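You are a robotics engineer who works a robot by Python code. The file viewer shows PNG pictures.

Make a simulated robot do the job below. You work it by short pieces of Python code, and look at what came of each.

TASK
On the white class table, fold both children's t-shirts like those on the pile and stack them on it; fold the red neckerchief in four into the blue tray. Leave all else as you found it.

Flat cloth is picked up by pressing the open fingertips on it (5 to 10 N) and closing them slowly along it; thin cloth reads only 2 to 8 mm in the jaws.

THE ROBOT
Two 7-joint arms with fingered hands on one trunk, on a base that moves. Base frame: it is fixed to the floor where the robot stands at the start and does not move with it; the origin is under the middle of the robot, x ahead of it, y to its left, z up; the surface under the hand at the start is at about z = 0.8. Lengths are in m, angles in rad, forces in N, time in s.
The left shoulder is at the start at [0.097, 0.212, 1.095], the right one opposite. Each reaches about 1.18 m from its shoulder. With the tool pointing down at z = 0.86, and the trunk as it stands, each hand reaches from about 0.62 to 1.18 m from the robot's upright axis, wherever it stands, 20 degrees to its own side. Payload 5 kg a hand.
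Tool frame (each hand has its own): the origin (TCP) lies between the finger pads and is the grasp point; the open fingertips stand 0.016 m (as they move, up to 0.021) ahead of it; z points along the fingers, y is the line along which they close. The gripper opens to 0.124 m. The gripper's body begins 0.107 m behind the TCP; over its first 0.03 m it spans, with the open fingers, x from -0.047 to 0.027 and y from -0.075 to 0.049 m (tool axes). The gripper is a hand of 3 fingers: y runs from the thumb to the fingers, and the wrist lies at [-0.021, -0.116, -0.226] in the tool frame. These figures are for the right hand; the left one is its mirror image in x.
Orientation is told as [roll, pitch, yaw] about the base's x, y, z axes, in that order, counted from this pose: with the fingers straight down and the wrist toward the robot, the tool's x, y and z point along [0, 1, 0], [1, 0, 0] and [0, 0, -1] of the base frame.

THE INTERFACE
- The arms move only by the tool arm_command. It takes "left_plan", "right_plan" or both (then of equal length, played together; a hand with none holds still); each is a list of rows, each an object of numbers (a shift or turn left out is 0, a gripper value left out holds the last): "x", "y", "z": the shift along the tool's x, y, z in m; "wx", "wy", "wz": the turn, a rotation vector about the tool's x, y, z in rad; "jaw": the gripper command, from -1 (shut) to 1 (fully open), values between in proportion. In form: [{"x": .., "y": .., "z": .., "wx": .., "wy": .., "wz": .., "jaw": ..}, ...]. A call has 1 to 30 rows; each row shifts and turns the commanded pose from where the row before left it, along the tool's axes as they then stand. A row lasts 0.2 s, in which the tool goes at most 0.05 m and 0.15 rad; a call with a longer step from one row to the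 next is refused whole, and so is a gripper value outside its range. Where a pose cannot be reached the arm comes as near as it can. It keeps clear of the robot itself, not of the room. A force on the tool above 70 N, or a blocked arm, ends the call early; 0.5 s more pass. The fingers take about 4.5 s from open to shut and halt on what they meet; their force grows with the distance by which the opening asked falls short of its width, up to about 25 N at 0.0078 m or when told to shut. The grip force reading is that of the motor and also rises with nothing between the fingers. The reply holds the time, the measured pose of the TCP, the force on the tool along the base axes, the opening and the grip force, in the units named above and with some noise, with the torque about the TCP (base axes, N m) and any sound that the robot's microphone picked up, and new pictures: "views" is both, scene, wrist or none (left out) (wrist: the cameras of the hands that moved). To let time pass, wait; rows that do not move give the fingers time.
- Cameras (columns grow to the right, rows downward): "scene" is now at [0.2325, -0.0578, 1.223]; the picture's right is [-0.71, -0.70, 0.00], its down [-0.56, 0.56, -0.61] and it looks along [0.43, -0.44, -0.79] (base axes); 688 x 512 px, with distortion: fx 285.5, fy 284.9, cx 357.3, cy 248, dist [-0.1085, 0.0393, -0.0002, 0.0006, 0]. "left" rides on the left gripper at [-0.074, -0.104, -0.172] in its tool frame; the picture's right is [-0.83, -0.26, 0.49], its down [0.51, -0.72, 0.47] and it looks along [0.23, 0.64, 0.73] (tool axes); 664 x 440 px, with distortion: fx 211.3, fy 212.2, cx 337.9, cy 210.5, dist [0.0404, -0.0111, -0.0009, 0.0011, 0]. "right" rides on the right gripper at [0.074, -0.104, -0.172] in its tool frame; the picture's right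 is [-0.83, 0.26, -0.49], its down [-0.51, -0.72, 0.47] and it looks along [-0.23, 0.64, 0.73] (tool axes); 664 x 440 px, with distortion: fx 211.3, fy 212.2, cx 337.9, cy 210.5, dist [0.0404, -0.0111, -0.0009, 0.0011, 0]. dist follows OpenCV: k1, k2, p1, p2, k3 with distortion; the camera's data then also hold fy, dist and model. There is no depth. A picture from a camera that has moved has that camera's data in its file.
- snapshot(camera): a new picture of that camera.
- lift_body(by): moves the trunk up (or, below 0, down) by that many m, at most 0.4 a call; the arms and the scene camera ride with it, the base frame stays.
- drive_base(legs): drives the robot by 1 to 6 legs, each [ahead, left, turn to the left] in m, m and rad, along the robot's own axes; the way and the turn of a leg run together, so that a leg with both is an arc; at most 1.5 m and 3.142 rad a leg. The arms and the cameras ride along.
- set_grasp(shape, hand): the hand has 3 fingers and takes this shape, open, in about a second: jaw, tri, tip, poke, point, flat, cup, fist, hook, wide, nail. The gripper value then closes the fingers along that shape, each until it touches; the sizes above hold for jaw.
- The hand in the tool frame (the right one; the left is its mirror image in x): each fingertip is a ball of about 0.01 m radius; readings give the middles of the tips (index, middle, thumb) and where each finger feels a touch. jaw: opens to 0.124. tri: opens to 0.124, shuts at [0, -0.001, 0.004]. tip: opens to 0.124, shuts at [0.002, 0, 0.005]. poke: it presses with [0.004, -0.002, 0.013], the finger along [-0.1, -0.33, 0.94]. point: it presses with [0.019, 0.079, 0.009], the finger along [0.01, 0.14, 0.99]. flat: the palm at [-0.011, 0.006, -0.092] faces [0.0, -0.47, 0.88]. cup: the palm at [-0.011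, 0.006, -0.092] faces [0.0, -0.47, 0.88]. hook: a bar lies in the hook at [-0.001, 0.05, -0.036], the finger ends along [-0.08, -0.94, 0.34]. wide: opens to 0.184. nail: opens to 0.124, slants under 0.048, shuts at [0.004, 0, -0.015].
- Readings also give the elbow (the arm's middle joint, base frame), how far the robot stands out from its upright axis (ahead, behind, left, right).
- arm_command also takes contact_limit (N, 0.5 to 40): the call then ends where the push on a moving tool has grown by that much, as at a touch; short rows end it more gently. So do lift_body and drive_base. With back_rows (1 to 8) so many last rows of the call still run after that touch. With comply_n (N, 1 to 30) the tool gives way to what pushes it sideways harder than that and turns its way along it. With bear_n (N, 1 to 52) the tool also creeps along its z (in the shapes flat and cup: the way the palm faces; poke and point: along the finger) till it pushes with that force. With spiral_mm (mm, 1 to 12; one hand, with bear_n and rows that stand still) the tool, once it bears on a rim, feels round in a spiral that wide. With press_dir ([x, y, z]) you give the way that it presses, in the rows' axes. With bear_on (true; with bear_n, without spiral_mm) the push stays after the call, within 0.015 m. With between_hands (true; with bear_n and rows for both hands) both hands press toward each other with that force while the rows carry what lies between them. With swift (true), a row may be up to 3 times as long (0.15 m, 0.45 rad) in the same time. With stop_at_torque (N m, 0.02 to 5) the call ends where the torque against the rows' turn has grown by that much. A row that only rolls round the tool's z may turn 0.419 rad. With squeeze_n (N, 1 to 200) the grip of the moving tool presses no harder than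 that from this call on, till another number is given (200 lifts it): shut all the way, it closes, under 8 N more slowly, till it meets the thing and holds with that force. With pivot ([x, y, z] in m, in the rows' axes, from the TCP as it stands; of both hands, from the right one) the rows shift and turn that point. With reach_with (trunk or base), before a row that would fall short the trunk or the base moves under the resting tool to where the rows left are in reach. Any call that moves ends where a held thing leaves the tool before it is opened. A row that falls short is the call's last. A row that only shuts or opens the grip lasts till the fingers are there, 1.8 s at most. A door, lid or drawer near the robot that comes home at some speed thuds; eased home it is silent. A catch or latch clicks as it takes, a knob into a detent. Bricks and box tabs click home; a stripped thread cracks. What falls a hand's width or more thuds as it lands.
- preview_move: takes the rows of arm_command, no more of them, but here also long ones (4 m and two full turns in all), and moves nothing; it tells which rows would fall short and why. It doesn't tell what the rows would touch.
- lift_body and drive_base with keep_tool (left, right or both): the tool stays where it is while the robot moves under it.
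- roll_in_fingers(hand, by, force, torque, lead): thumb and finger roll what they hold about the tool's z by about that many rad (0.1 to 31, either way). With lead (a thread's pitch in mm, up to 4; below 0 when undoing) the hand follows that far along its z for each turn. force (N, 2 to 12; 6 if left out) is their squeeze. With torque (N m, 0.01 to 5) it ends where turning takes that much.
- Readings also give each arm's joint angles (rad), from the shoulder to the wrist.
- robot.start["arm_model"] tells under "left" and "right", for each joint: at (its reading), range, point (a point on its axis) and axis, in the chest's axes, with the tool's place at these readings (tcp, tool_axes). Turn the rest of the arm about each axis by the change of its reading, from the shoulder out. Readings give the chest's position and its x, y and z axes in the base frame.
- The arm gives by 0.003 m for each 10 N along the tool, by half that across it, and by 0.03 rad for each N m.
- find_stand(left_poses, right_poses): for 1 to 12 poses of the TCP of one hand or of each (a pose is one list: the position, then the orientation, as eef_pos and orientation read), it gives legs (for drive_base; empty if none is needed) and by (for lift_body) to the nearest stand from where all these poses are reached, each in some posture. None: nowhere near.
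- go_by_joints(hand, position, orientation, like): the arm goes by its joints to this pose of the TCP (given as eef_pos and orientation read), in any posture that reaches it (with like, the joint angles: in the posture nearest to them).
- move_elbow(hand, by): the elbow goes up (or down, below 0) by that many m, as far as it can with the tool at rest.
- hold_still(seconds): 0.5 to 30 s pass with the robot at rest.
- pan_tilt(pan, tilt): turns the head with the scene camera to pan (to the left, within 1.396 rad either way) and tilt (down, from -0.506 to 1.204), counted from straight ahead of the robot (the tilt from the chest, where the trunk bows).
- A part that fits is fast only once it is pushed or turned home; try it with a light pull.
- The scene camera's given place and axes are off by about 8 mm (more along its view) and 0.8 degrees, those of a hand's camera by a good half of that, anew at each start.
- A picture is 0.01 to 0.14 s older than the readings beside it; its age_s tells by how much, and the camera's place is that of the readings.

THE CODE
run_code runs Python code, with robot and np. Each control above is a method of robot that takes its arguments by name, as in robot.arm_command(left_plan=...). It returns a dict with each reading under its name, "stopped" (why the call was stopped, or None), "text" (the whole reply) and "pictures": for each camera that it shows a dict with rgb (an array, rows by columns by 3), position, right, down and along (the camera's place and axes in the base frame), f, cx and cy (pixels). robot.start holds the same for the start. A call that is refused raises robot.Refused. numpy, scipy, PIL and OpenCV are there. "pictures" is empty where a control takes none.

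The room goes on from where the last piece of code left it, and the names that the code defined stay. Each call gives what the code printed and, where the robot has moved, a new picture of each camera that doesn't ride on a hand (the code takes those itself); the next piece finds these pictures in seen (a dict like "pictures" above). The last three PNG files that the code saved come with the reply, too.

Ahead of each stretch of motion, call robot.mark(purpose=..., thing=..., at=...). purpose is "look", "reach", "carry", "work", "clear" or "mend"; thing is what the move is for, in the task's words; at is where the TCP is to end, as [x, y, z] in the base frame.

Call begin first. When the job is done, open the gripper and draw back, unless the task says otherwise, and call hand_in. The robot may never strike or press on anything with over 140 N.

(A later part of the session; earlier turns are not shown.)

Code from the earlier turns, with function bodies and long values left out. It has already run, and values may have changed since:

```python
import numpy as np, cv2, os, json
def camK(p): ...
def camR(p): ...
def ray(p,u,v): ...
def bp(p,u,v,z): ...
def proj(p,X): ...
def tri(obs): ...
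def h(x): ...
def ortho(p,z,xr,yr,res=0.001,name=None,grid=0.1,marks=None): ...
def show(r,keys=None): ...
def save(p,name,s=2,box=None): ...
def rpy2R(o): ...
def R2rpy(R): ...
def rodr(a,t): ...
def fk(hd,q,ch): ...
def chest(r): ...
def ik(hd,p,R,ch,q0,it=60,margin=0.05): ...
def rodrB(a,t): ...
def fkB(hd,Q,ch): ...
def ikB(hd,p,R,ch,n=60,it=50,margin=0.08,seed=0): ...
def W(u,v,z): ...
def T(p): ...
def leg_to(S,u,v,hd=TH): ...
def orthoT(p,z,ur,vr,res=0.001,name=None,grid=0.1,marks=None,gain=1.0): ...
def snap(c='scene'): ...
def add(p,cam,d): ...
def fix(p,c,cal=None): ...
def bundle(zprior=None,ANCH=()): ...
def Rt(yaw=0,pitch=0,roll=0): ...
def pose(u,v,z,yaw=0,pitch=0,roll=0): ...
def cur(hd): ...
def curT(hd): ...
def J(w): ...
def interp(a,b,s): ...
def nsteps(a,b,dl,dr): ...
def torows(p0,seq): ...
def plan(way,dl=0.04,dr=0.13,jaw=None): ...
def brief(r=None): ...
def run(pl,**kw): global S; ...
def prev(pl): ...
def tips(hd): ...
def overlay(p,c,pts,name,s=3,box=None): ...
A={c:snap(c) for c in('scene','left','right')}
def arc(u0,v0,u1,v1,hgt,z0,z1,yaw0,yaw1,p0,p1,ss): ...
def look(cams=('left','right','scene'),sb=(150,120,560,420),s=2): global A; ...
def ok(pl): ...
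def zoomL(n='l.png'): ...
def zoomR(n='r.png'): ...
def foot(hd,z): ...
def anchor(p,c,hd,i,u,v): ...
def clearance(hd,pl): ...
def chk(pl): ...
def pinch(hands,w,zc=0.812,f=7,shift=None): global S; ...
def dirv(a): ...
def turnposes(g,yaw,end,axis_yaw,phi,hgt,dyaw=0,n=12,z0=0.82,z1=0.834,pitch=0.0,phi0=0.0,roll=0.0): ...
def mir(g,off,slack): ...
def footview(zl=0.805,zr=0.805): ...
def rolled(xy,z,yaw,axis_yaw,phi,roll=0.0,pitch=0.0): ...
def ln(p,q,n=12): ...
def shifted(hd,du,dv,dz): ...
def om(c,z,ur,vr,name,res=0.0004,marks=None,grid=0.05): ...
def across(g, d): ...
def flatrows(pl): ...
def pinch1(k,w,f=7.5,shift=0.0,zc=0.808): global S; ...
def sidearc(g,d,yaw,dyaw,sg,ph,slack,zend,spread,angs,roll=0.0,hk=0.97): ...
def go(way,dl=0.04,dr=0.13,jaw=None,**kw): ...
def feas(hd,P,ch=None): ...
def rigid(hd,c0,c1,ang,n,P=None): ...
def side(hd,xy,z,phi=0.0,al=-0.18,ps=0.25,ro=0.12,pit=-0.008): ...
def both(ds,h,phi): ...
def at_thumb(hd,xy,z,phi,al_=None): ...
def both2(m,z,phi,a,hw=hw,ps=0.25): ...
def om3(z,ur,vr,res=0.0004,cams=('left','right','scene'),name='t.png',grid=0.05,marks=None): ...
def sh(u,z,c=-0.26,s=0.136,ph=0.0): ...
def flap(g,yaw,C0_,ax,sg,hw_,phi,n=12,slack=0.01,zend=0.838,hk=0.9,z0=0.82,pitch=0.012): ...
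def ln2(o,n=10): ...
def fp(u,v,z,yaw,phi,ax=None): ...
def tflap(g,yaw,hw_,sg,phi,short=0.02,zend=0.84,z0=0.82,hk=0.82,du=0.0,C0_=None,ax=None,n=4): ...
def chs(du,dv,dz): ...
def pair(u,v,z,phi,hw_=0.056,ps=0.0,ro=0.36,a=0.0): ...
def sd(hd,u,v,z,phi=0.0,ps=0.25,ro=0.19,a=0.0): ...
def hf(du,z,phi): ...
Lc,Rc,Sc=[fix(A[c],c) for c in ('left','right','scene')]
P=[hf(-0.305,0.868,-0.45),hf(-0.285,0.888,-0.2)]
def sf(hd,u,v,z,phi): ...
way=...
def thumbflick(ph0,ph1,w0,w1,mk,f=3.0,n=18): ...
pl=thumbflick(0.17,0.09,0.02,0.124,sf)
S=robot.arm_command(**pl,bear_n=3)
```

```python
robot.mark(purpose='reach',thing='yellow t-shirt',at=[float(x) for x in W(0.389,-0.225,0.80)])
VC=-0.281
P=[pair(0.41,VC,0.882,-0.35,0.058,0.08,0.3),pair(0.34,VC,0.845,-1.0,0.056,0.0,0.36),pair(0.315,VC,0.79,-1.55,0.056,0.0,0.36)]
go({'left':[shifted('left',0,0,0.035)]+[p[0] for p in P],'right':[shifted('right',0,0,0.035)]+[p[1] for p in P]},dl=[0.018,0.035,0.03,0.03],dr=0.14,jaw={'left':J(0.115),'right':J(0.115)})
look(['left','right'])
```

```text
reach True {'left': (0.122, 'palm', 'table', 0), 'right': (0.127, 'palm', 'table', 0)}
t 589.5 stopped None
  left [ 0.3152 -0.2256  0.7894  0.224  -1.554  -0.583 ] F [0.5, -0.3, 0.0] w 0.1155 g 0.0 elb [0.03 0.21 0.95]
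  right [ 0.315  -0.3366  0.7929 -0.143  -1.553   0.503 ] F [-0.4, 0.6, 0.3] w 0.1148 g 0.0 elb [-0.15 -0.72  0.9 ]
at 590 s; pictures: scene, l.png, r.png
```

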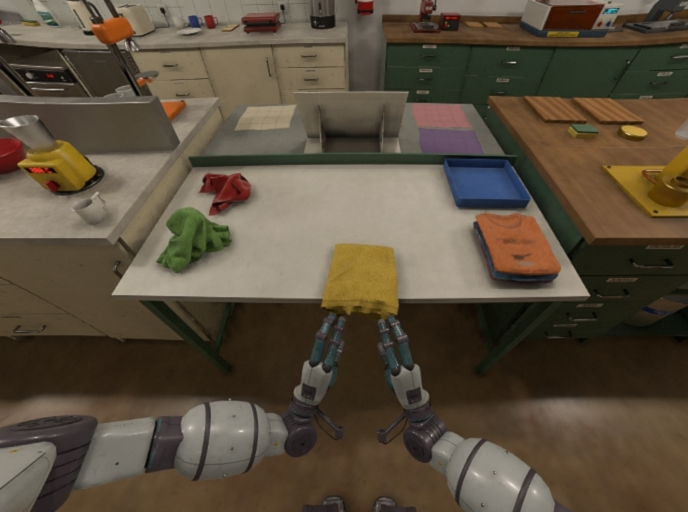

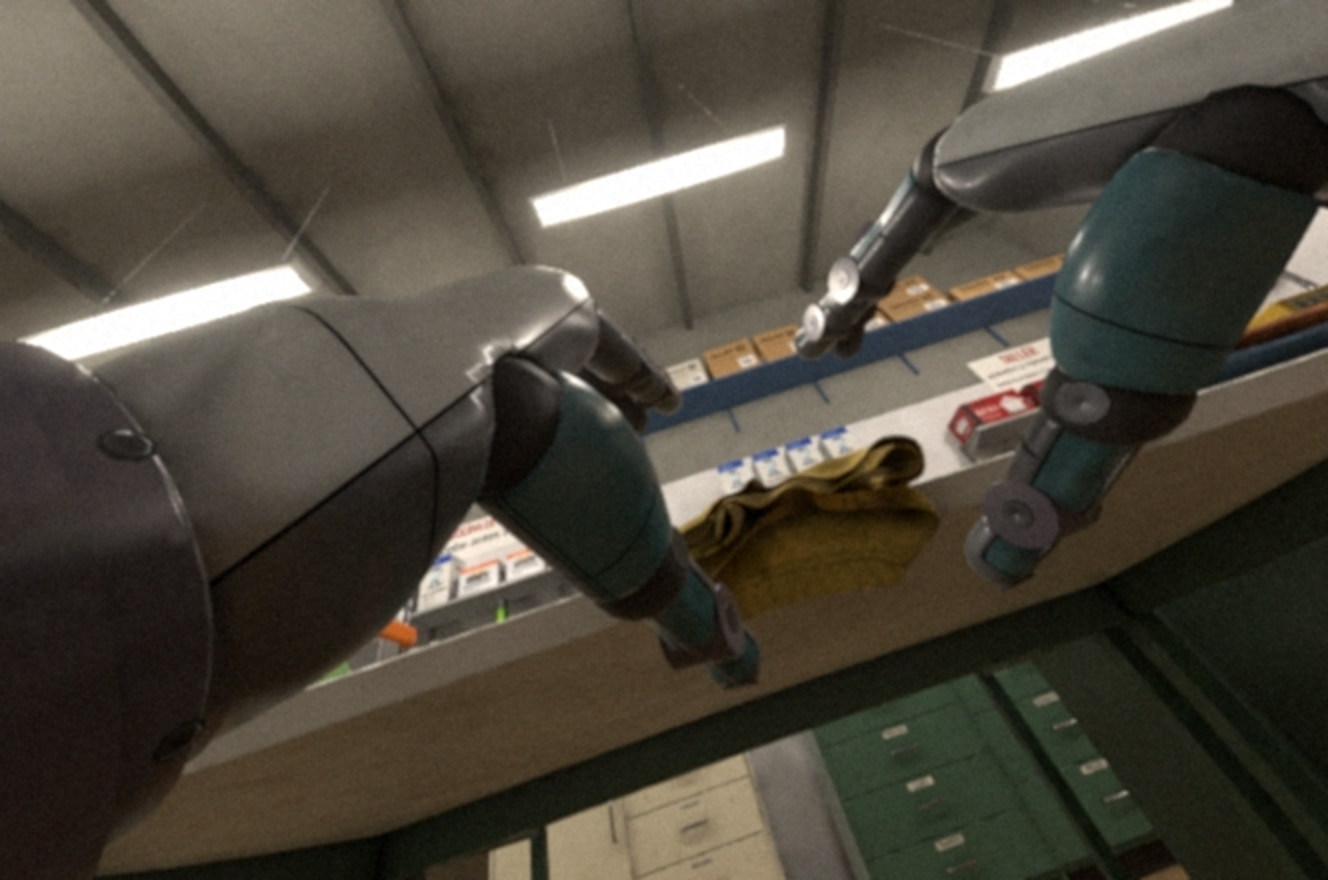

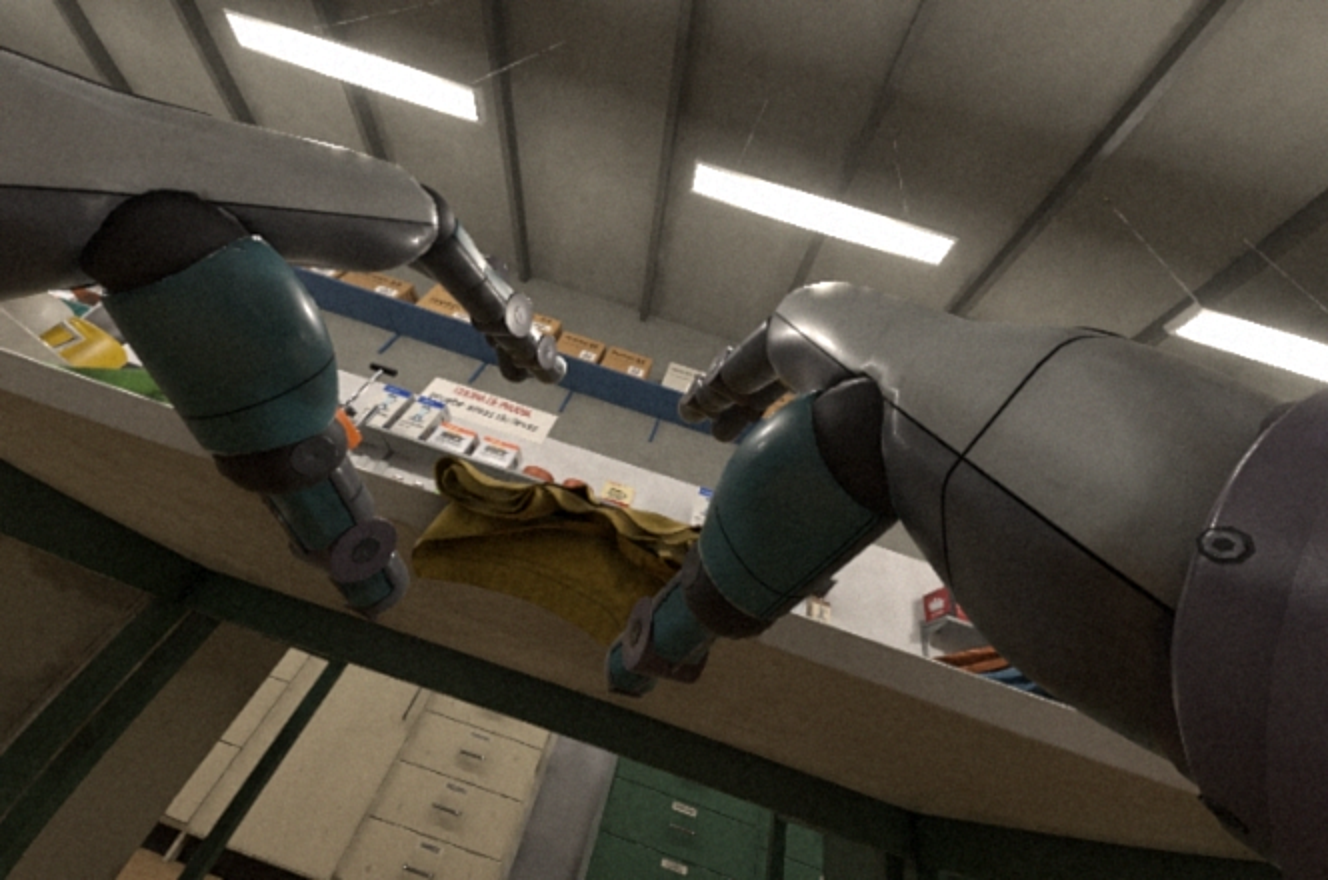

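```python
Lc,Rc,Sc=[fix(A[c],c) for c in ('left','right','scene')]
def rayT(c,x,y):
    o=T(np.array(c['position'])); p=T(bp(c,x,y,o[2]+0.1)); d=p-o
    a=T(np.array(c['along']))
    d/=np.linalg.norm(d)
    return o,(d if d@a>0 else -d)
def hit(c,x,y,ax,val):
    o,d=rayT(c,x,y); return (o+d*(val-o[ax])/d[ax]).round(3)
print('neckL',hit(Rc,206.5,288.5,1,-0.205),'neckR',hit(Lc,450,291.5,1,-0.322),'shR',hit(Lc,470,260,1,-0.36))
for c,pts in ((Lc,[(200,327),(200,342),(480,236),(480,254)]),(Rc,[(420,312),(420,328),(200,243),(200,259)])):
    print([hit(c,x,y,0,0.408) for x,y in pts])
save(A['left'],'l.png',7,(320,200,520,330)); save(A['right'],'r.png',7,(170,210,370,340)); save(A['scene'],'a.png',8,(305,230,420,345))
```

```text
neckL [ 0.396 -0.205  0.742] neckR [ 0.388 -0.322  0.74 ] shR [ 0.385 -0.36   0.764]
[array([ 0.408, -0.022,  0.799]), array([ 0.408, -0.025,  0.781]), array([ 0.408, -0.403,  0.795]), array([ 0.408, -0.387,  0.774])]
[array([ 0.408, -0.459,  0.796]), array([ 0.408, -0.459,  0.777]), array([ 0.408, -0.157,  0.792]), array([ 0.408, -0.17 ,  0.773])]
at 590 s; pictures: l.png, r.png, a.png
```

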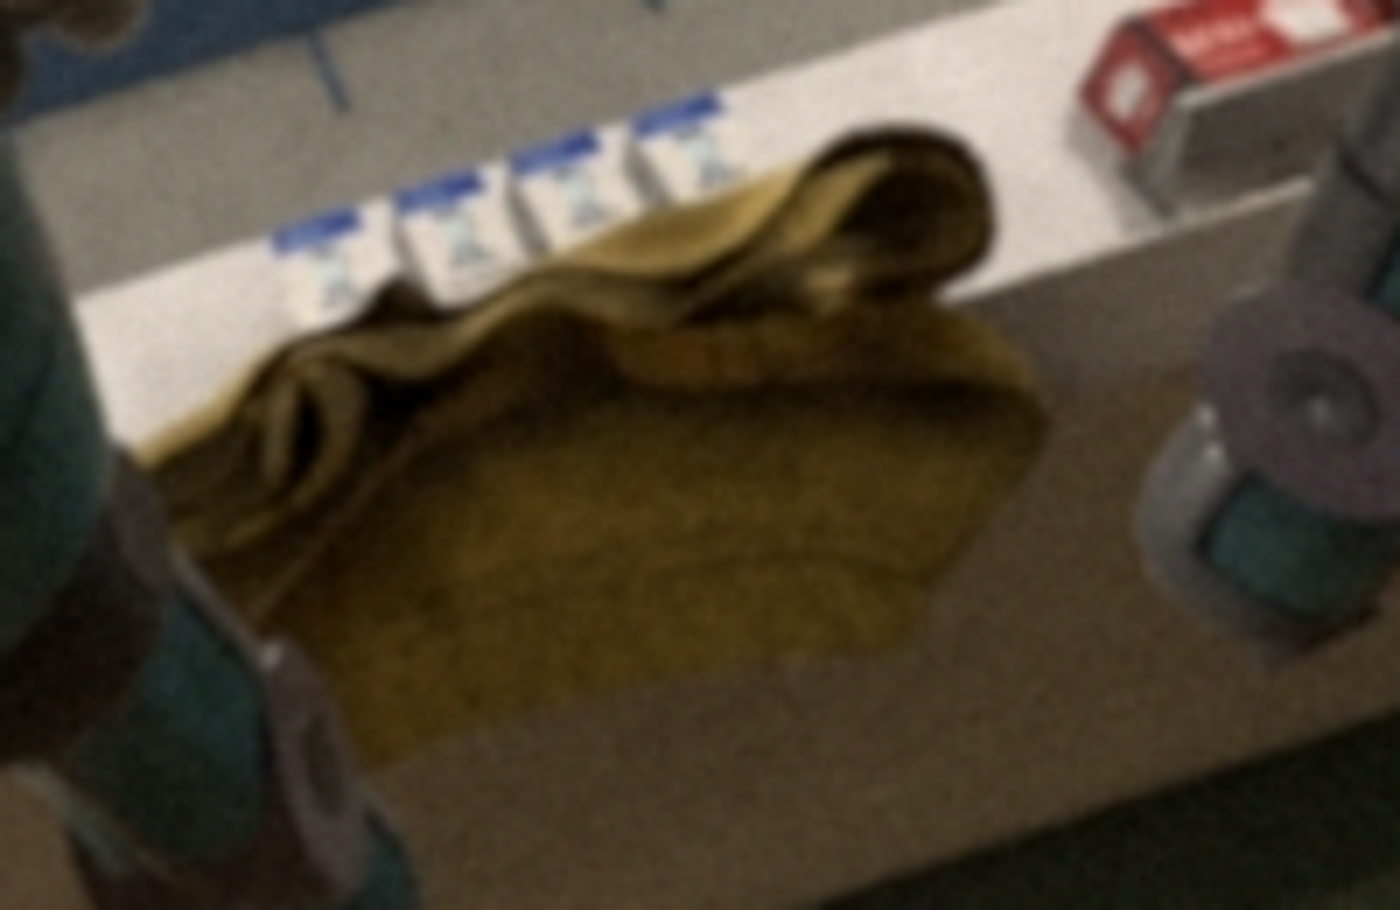

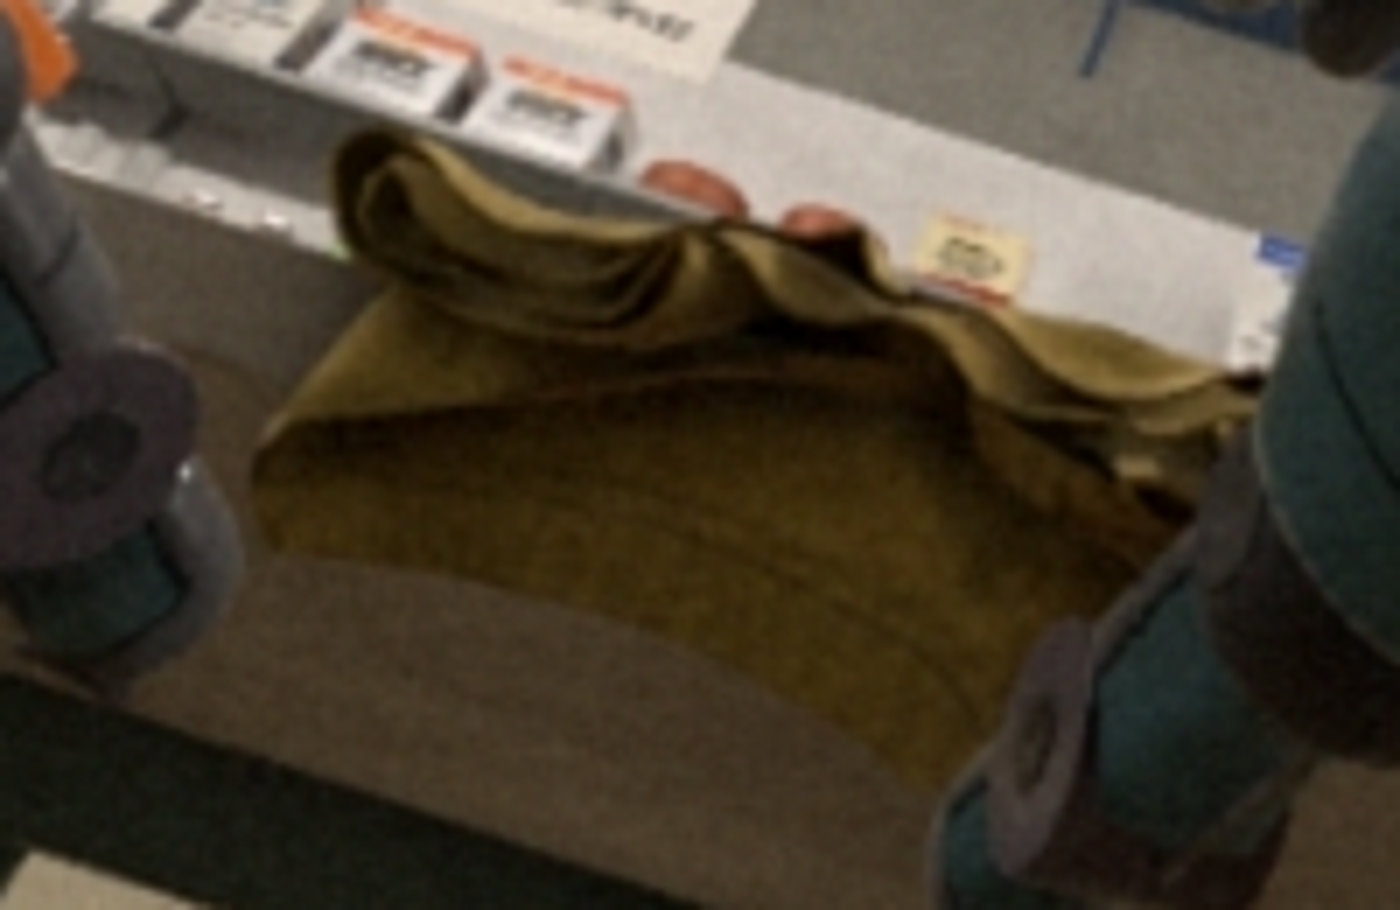

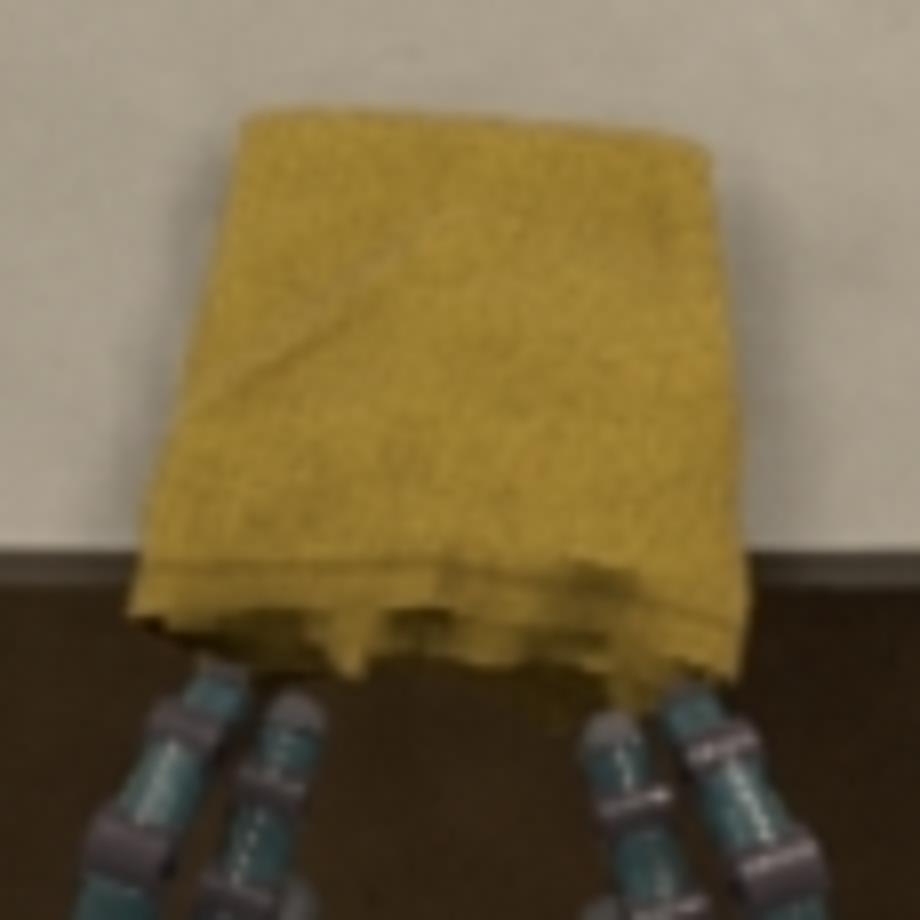

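```python
VC=-0.279; HW=0.052; RO=0.38
def pr(u,z,phi,v=None): return pair(u,VC if v is None else v,z,phi,HW,0.0,RO)
P=[pr(0.37,0.786,-1.55),pr(0.432,0.786,-1.55)]
go({'left':[p[0] for p in P],'right':[p[1] for p in P]},dl=[0.02,0.014],jaw={'left':J(0.122),'right':J(0.122)})
print(tips('left'),tips('right'))
look(['left','right'])
```

```text
reach True {'left': (0.039, 'palm', 'table', 7), 'right': (0.039, 'palm', 'table', 7)}
t 591.6 stopped None
  left [ 0.4327 -0.2267  0.7851  0.138  -1.545  -0.515 ] F [0.0, -0.4, -0.6] w 0.1159 g 0.1 elb [0.08 0.18 0.96]
  right [ 0.4325 -0.3311  0.7869  0.159  -1.545   0.222 ] F [-0.4, 0.0, 0.5] w 0.1182 g 0.2 elb [-0.05 -0.7   0.89]
[[ 0.4354 -0.2362  0.8538]
 [ 0.4449 -0.2136  0.8545]
 [ 0.4326 -0.2283  0.7143]] [[ 0.4353 -0.3213  0.8557]
 [ 0.4438 -0.3436  0.8566]
 [ 0.4319 -0.3311  0.7156]]
at 592 s; pictures: scene, l.png, r.png
```

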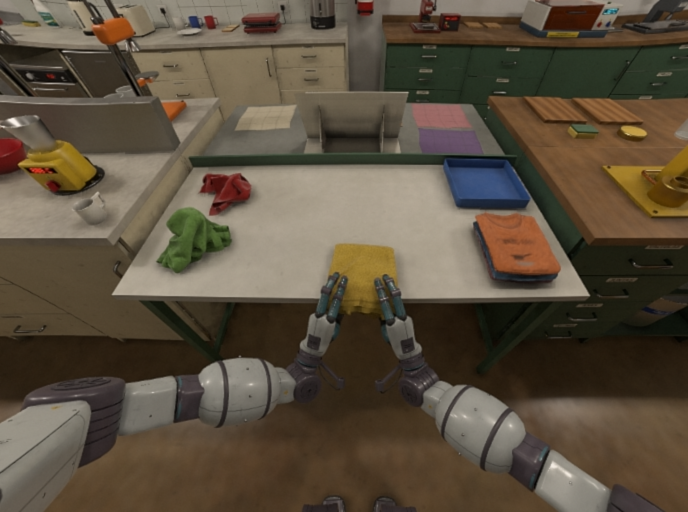

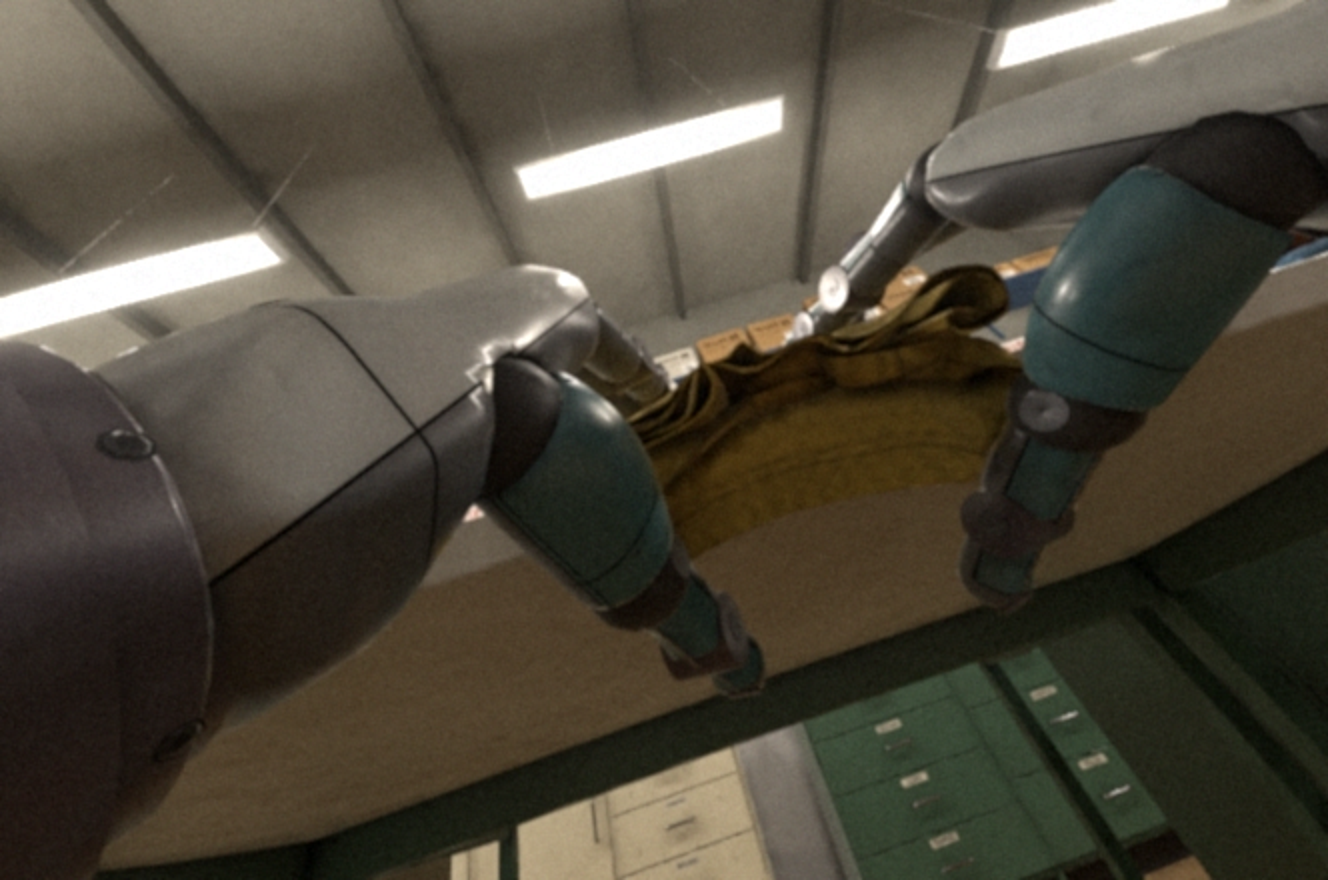

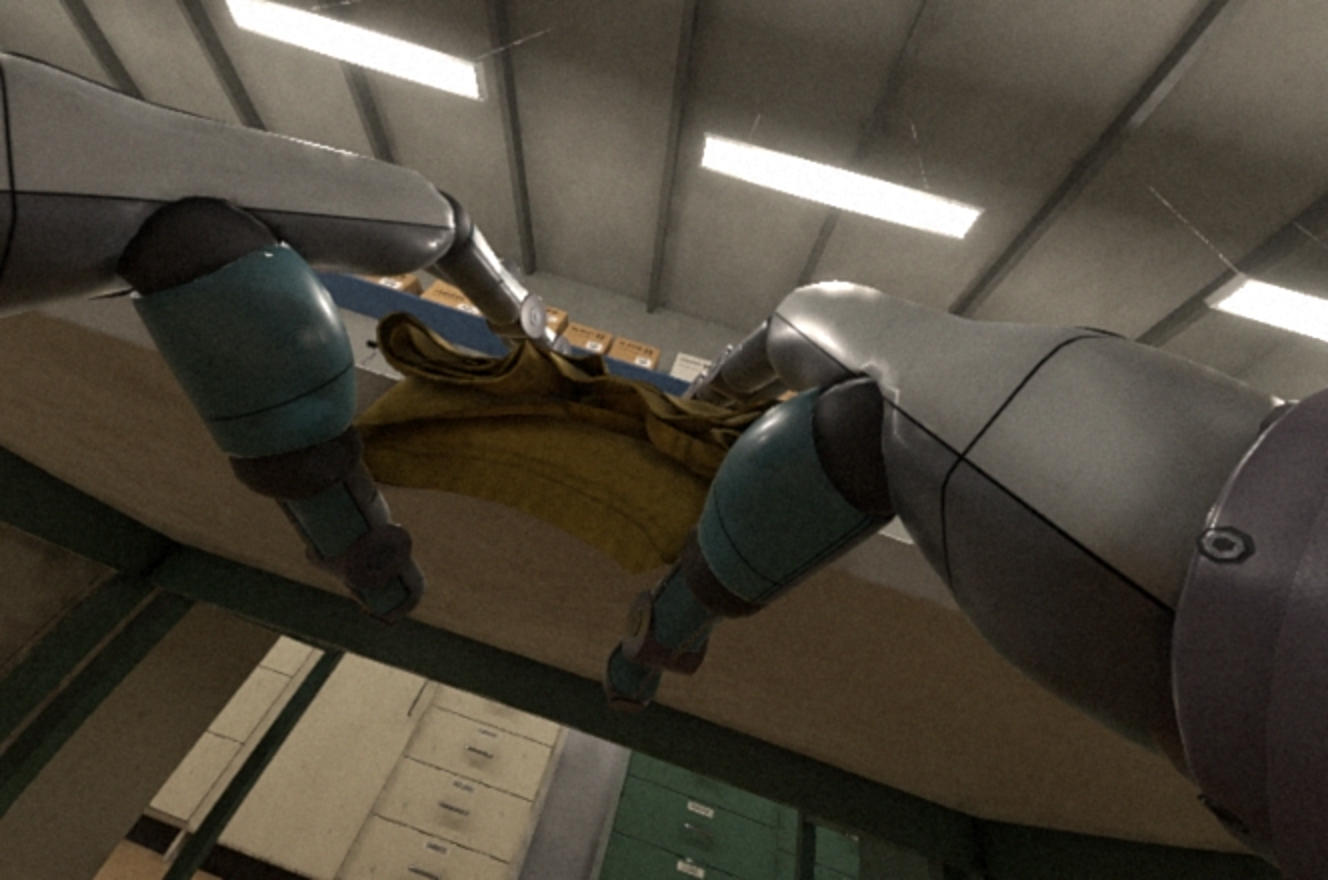

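```python
def scoop(keys,phi=-1.55,n_per=None):
    """keys: (u, thumb z, opening, rows)"""
    seq={'left':[],'right':[]}; jw=[]
    for (u0,t0,w0,_),(u1,t1,w1,n) in zip(keys[:-1],keys[1:]):
        for s in np.linspace(0,1,n+1)[1:]:
            u=u0+(u1-u0)*s; t=t0+(t1-t0)*s; w=w0+(w1-w0)*s; P=pr(u,t+w/2+0.01,phi)
            seq['left'].append(P[0]); seq['right'].append(P[1]); jw.append(J(w))
    pl={}
    for k in seq:
        rows=torows(cur(k),seq[k])
        for r_,j in zip(rows,jw): r_['jaw']=j
        pl[k+'_plan']=rows
    return pl
pl=scoop([(0.432,0.715,0.122,0),(0.432,0.731,0.112,2),(0.414,0.740,0.096,3),(0.398,0.753,0.08,3),(0.388,0.768,0.06,4)])
assert ok(pl)
run(pl); print(tips('left'),tips('right'))
look(['left','right']); save(A['scene'],'a.png',8,(305,230,420,345))
```

```text
t 597.7 stopped None
  left [ 0.3879 -0.2271  0.8081 -0.214  -1.543  -0.171 ] F [0.2, -0.4, -0.6] w 0.06 g 0.1 elb [0.06 0.21 0.97]
  right [ 0.3877 -0.3316  0.8118 -0.152  -1.544   0.533 ] F [0.1, 0.4, 0.3] w 0.0695 g 0.0 elb [-0.09 -0.72  0.9 ]
[[ 0.3903 -0.2387  0.8466]
 [ 0.3987 -0.2158  0.8469]
 [ 0.3906 -0.2281  0.7675]] [[ 0.3901 -0.3224  0.8597]
 [ 0.3987 -0.3437  0.8513]
 [ 0.3893 -0.3306  0.7662]]
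at 598 s; pictures: scene, l.png, r.png, a.png
```

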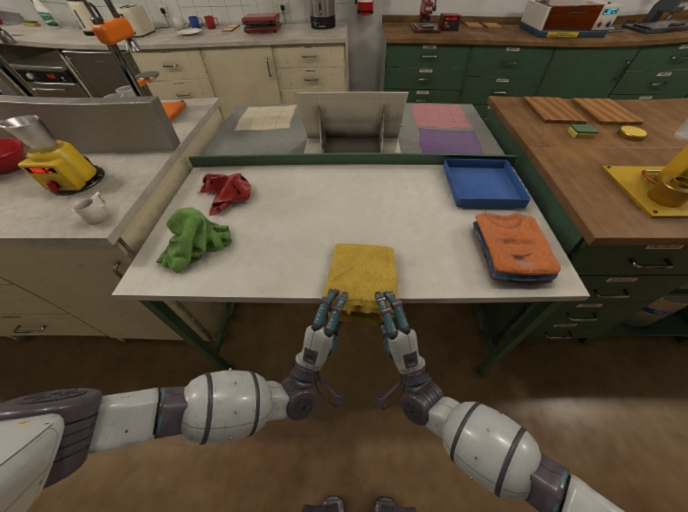

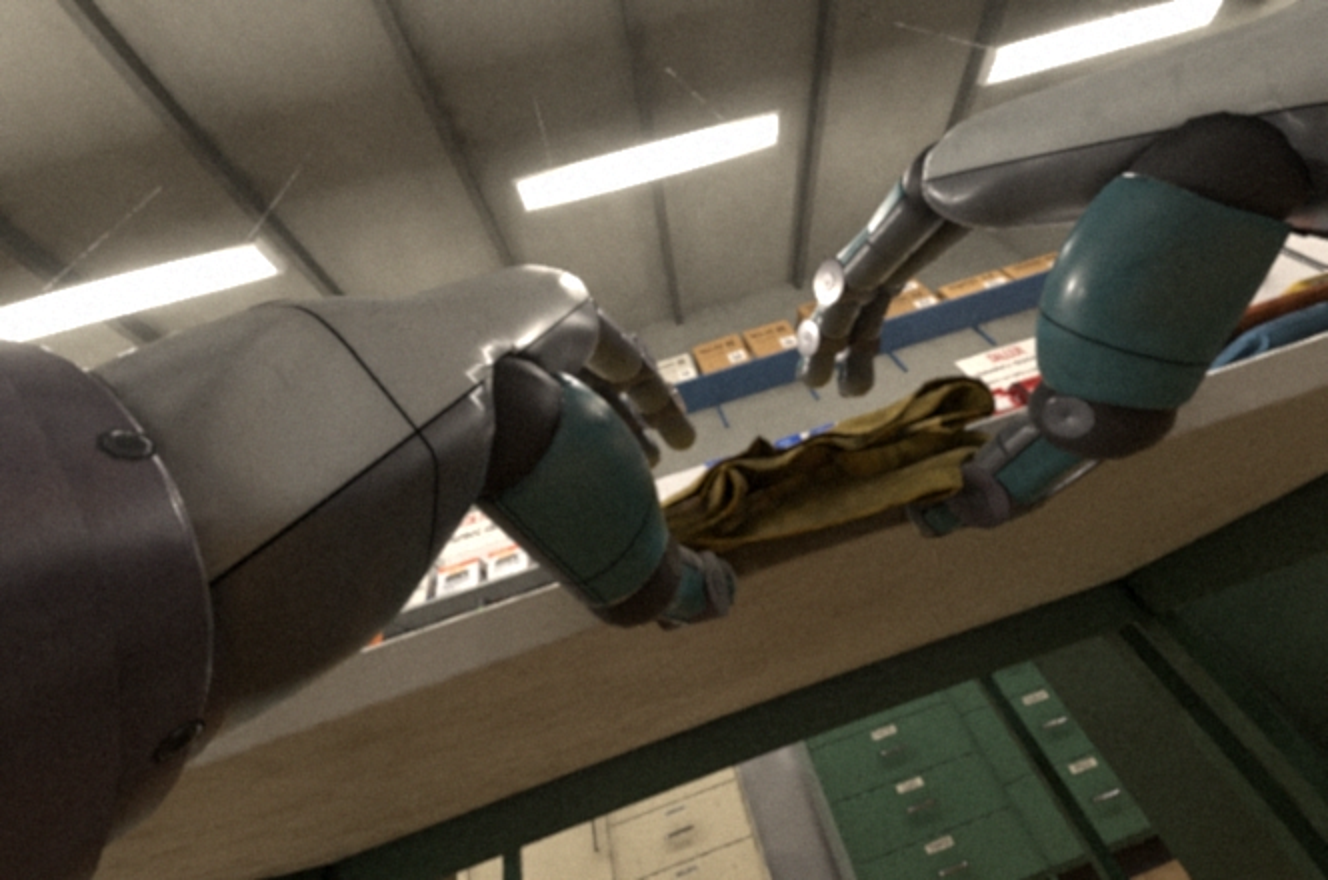

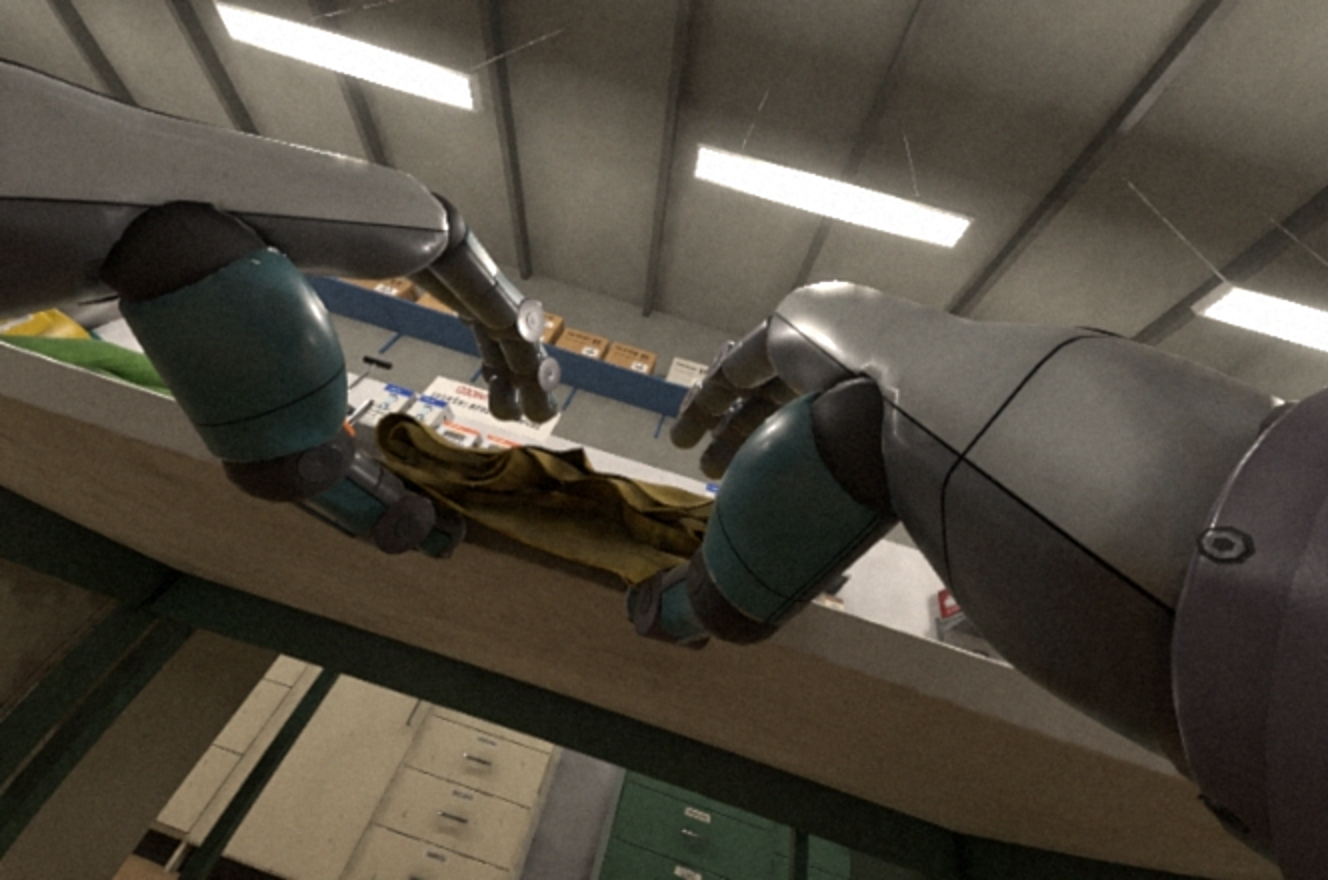

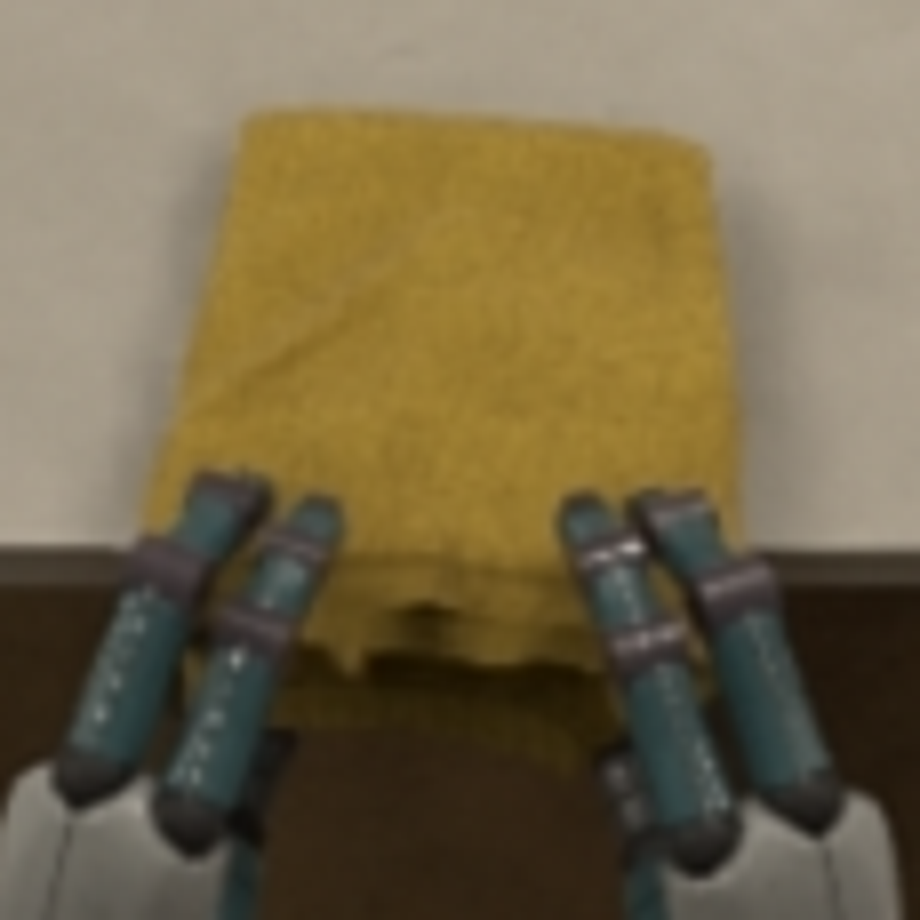

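```python
pl=scoop([(0.388,0.768,0.06,0),(0.388,0.79,0.045,3),(0.390,0.802,0.02,5)])
for k in pl: pl[k]+= [{'jaw':-1}]*3
assert ok(pl); run(pl); print(tips('left'),tips('right'))
robot.mark(purpose='carry',thing='yellow t-shirt',at=[float(x) for x in W(0.665,-0.677,0.895)])
P=[pr(0.392,0.845,-1.35),pr(0.412,0.885,-1.05)]
go({'left':[p[0] for p in P],'right':[p[1] for p in P]},dl=0.015,dr=0.1)
look(['left','right']); save(A['scene'],'a.png',8,(305,220,420,335))
```

```text
t 602.1 stopped None
  left [ 0.3901 -0.227   0.8223  0.214  -1.553  -0.59  ] F [0.1, -0.7, -0.4] w 0.0099 g 25.0 elb [0.06 0.21 0.97]
  right [ 0.3897 -0.3312  0.8247 -0.264  -1.553   0.644 ] F [-0.5, 0.3, 0.2] w 0.0122 g 24.5 elb [-0.08 -0.73  0.9 ]
[[ 0.3908 -0.2373  0.8354]
 [ 0.3992 -0.2129  0.8355]
 [ 0.3913 -0.2281  0.8115]] [[ 0.3903 -0.3228  0.8377]
 [ 0.4001 -0.3441  0.8399]
 [ 0.3913 -0.3296  0.8149]]
reach True {'left': (0.083, 'palm', 'table', 0), 'right': (0.083, 'palm', 'table', 0)}
t 604.1 stopped None
  left [ 0.4119 -0.2275  0.8851 -0.     -1.054  -0.379 ] F [0.4, -1.0, -0.7] w 0.0076 g 25.0 elb [0.06 0.28 1.03]
  right [ 0.4121 -0.3304  0.8882  0.008  -1.05    0.365 ] F [0.1, 0.0, -0.4] w 0.0095 g 25.1 elb [-0.16 -0.71  0.9 ]
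at 604 s; pictures: scene, l.png, r.png, a.png
```

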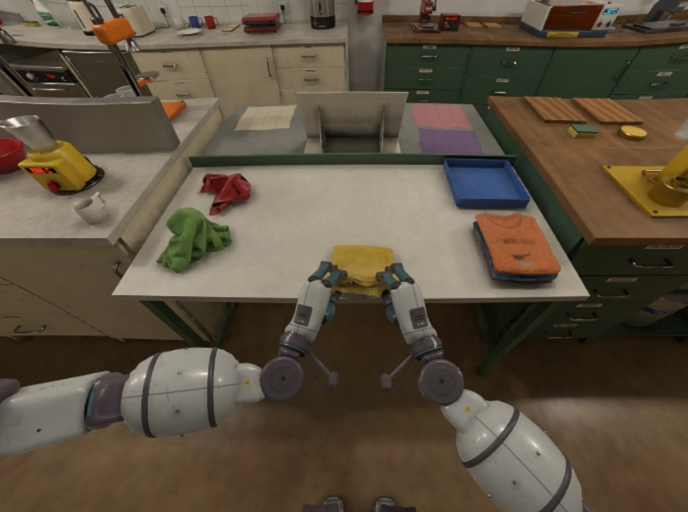

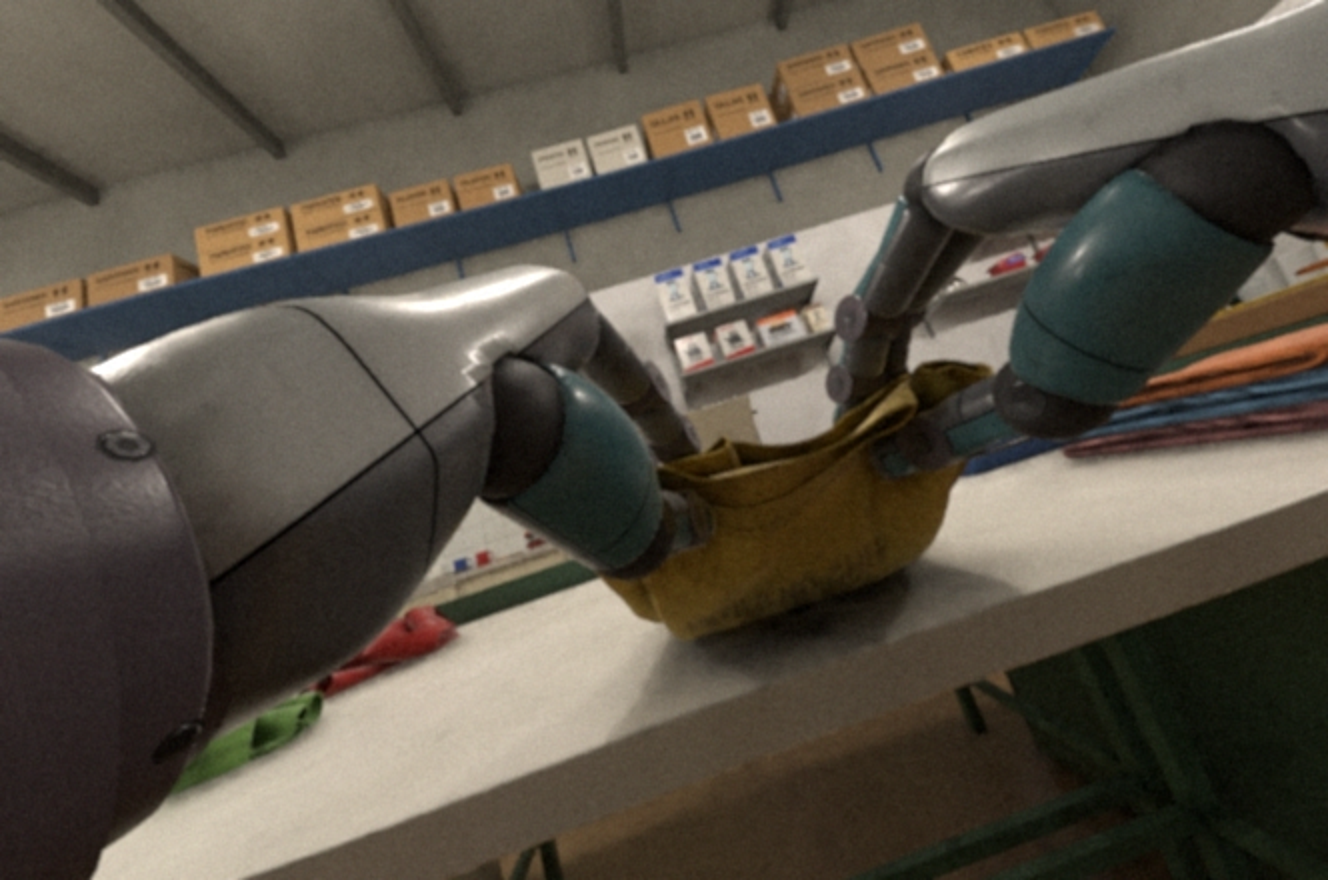

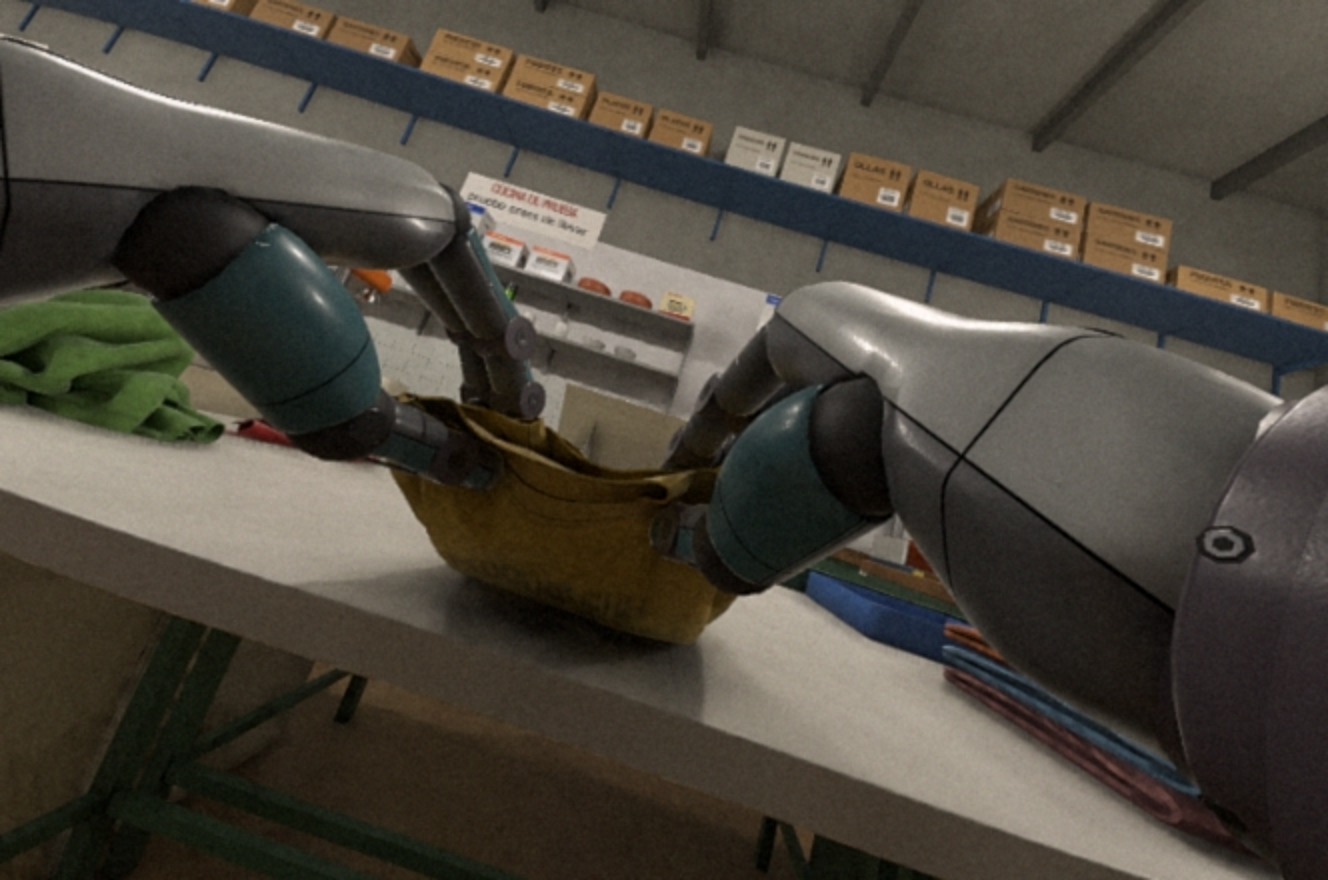

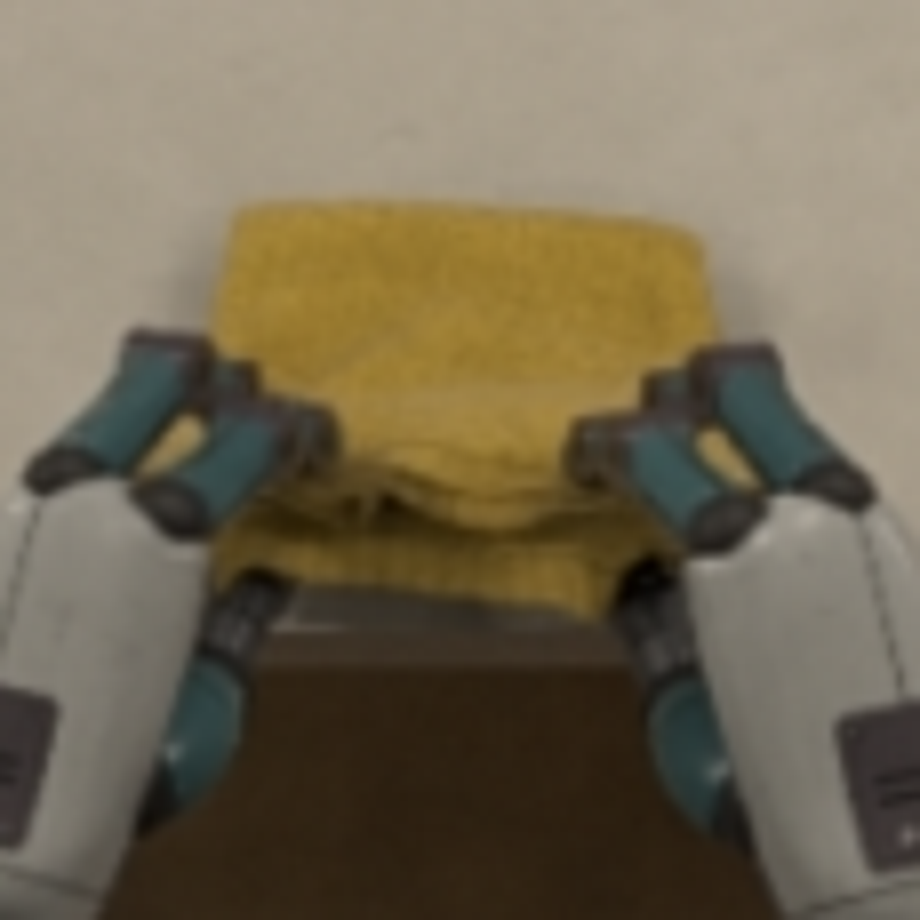

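```python
P=[pr(0.45,0.96,-0.7),pr(0.475,1.04,-0.4),pr(0.46,1.10,-0.3)]
go({'left':[p[0] for p in P],'right':[p[1] for p in P]},dl=0.022,dr=0.1)
look(['left','right']); save(A['scene'],'a.png',5,(280,130,440,330))
```

```text
reach True {'left': (0.128, 'palm', 'table', 0), 'right': (0.131, 'palm', 'table', 0)}
t 606.9 stopped None
  left [ 4.6000e-01 -2.2720e-01  1.0998e+00  1.0000e-03 -2.9700e-01 -3.7900e-01] F [0.4, -0.3, -1.1] w 0.0072 g 24.8 elb [0.18 0.3  1.21]
  right [ 4.5920e-01 -3.3150e-01  1.1027e+00  1.0000e-03 -3.0200e-01  3.7900e-01] F [0.6, 0.1, -0.6] w 0.0053 g 25.0 elb [ 0.14 -0.79  1.04]
at 607 s; pictures: scene, l.png, r.png, a.png
```

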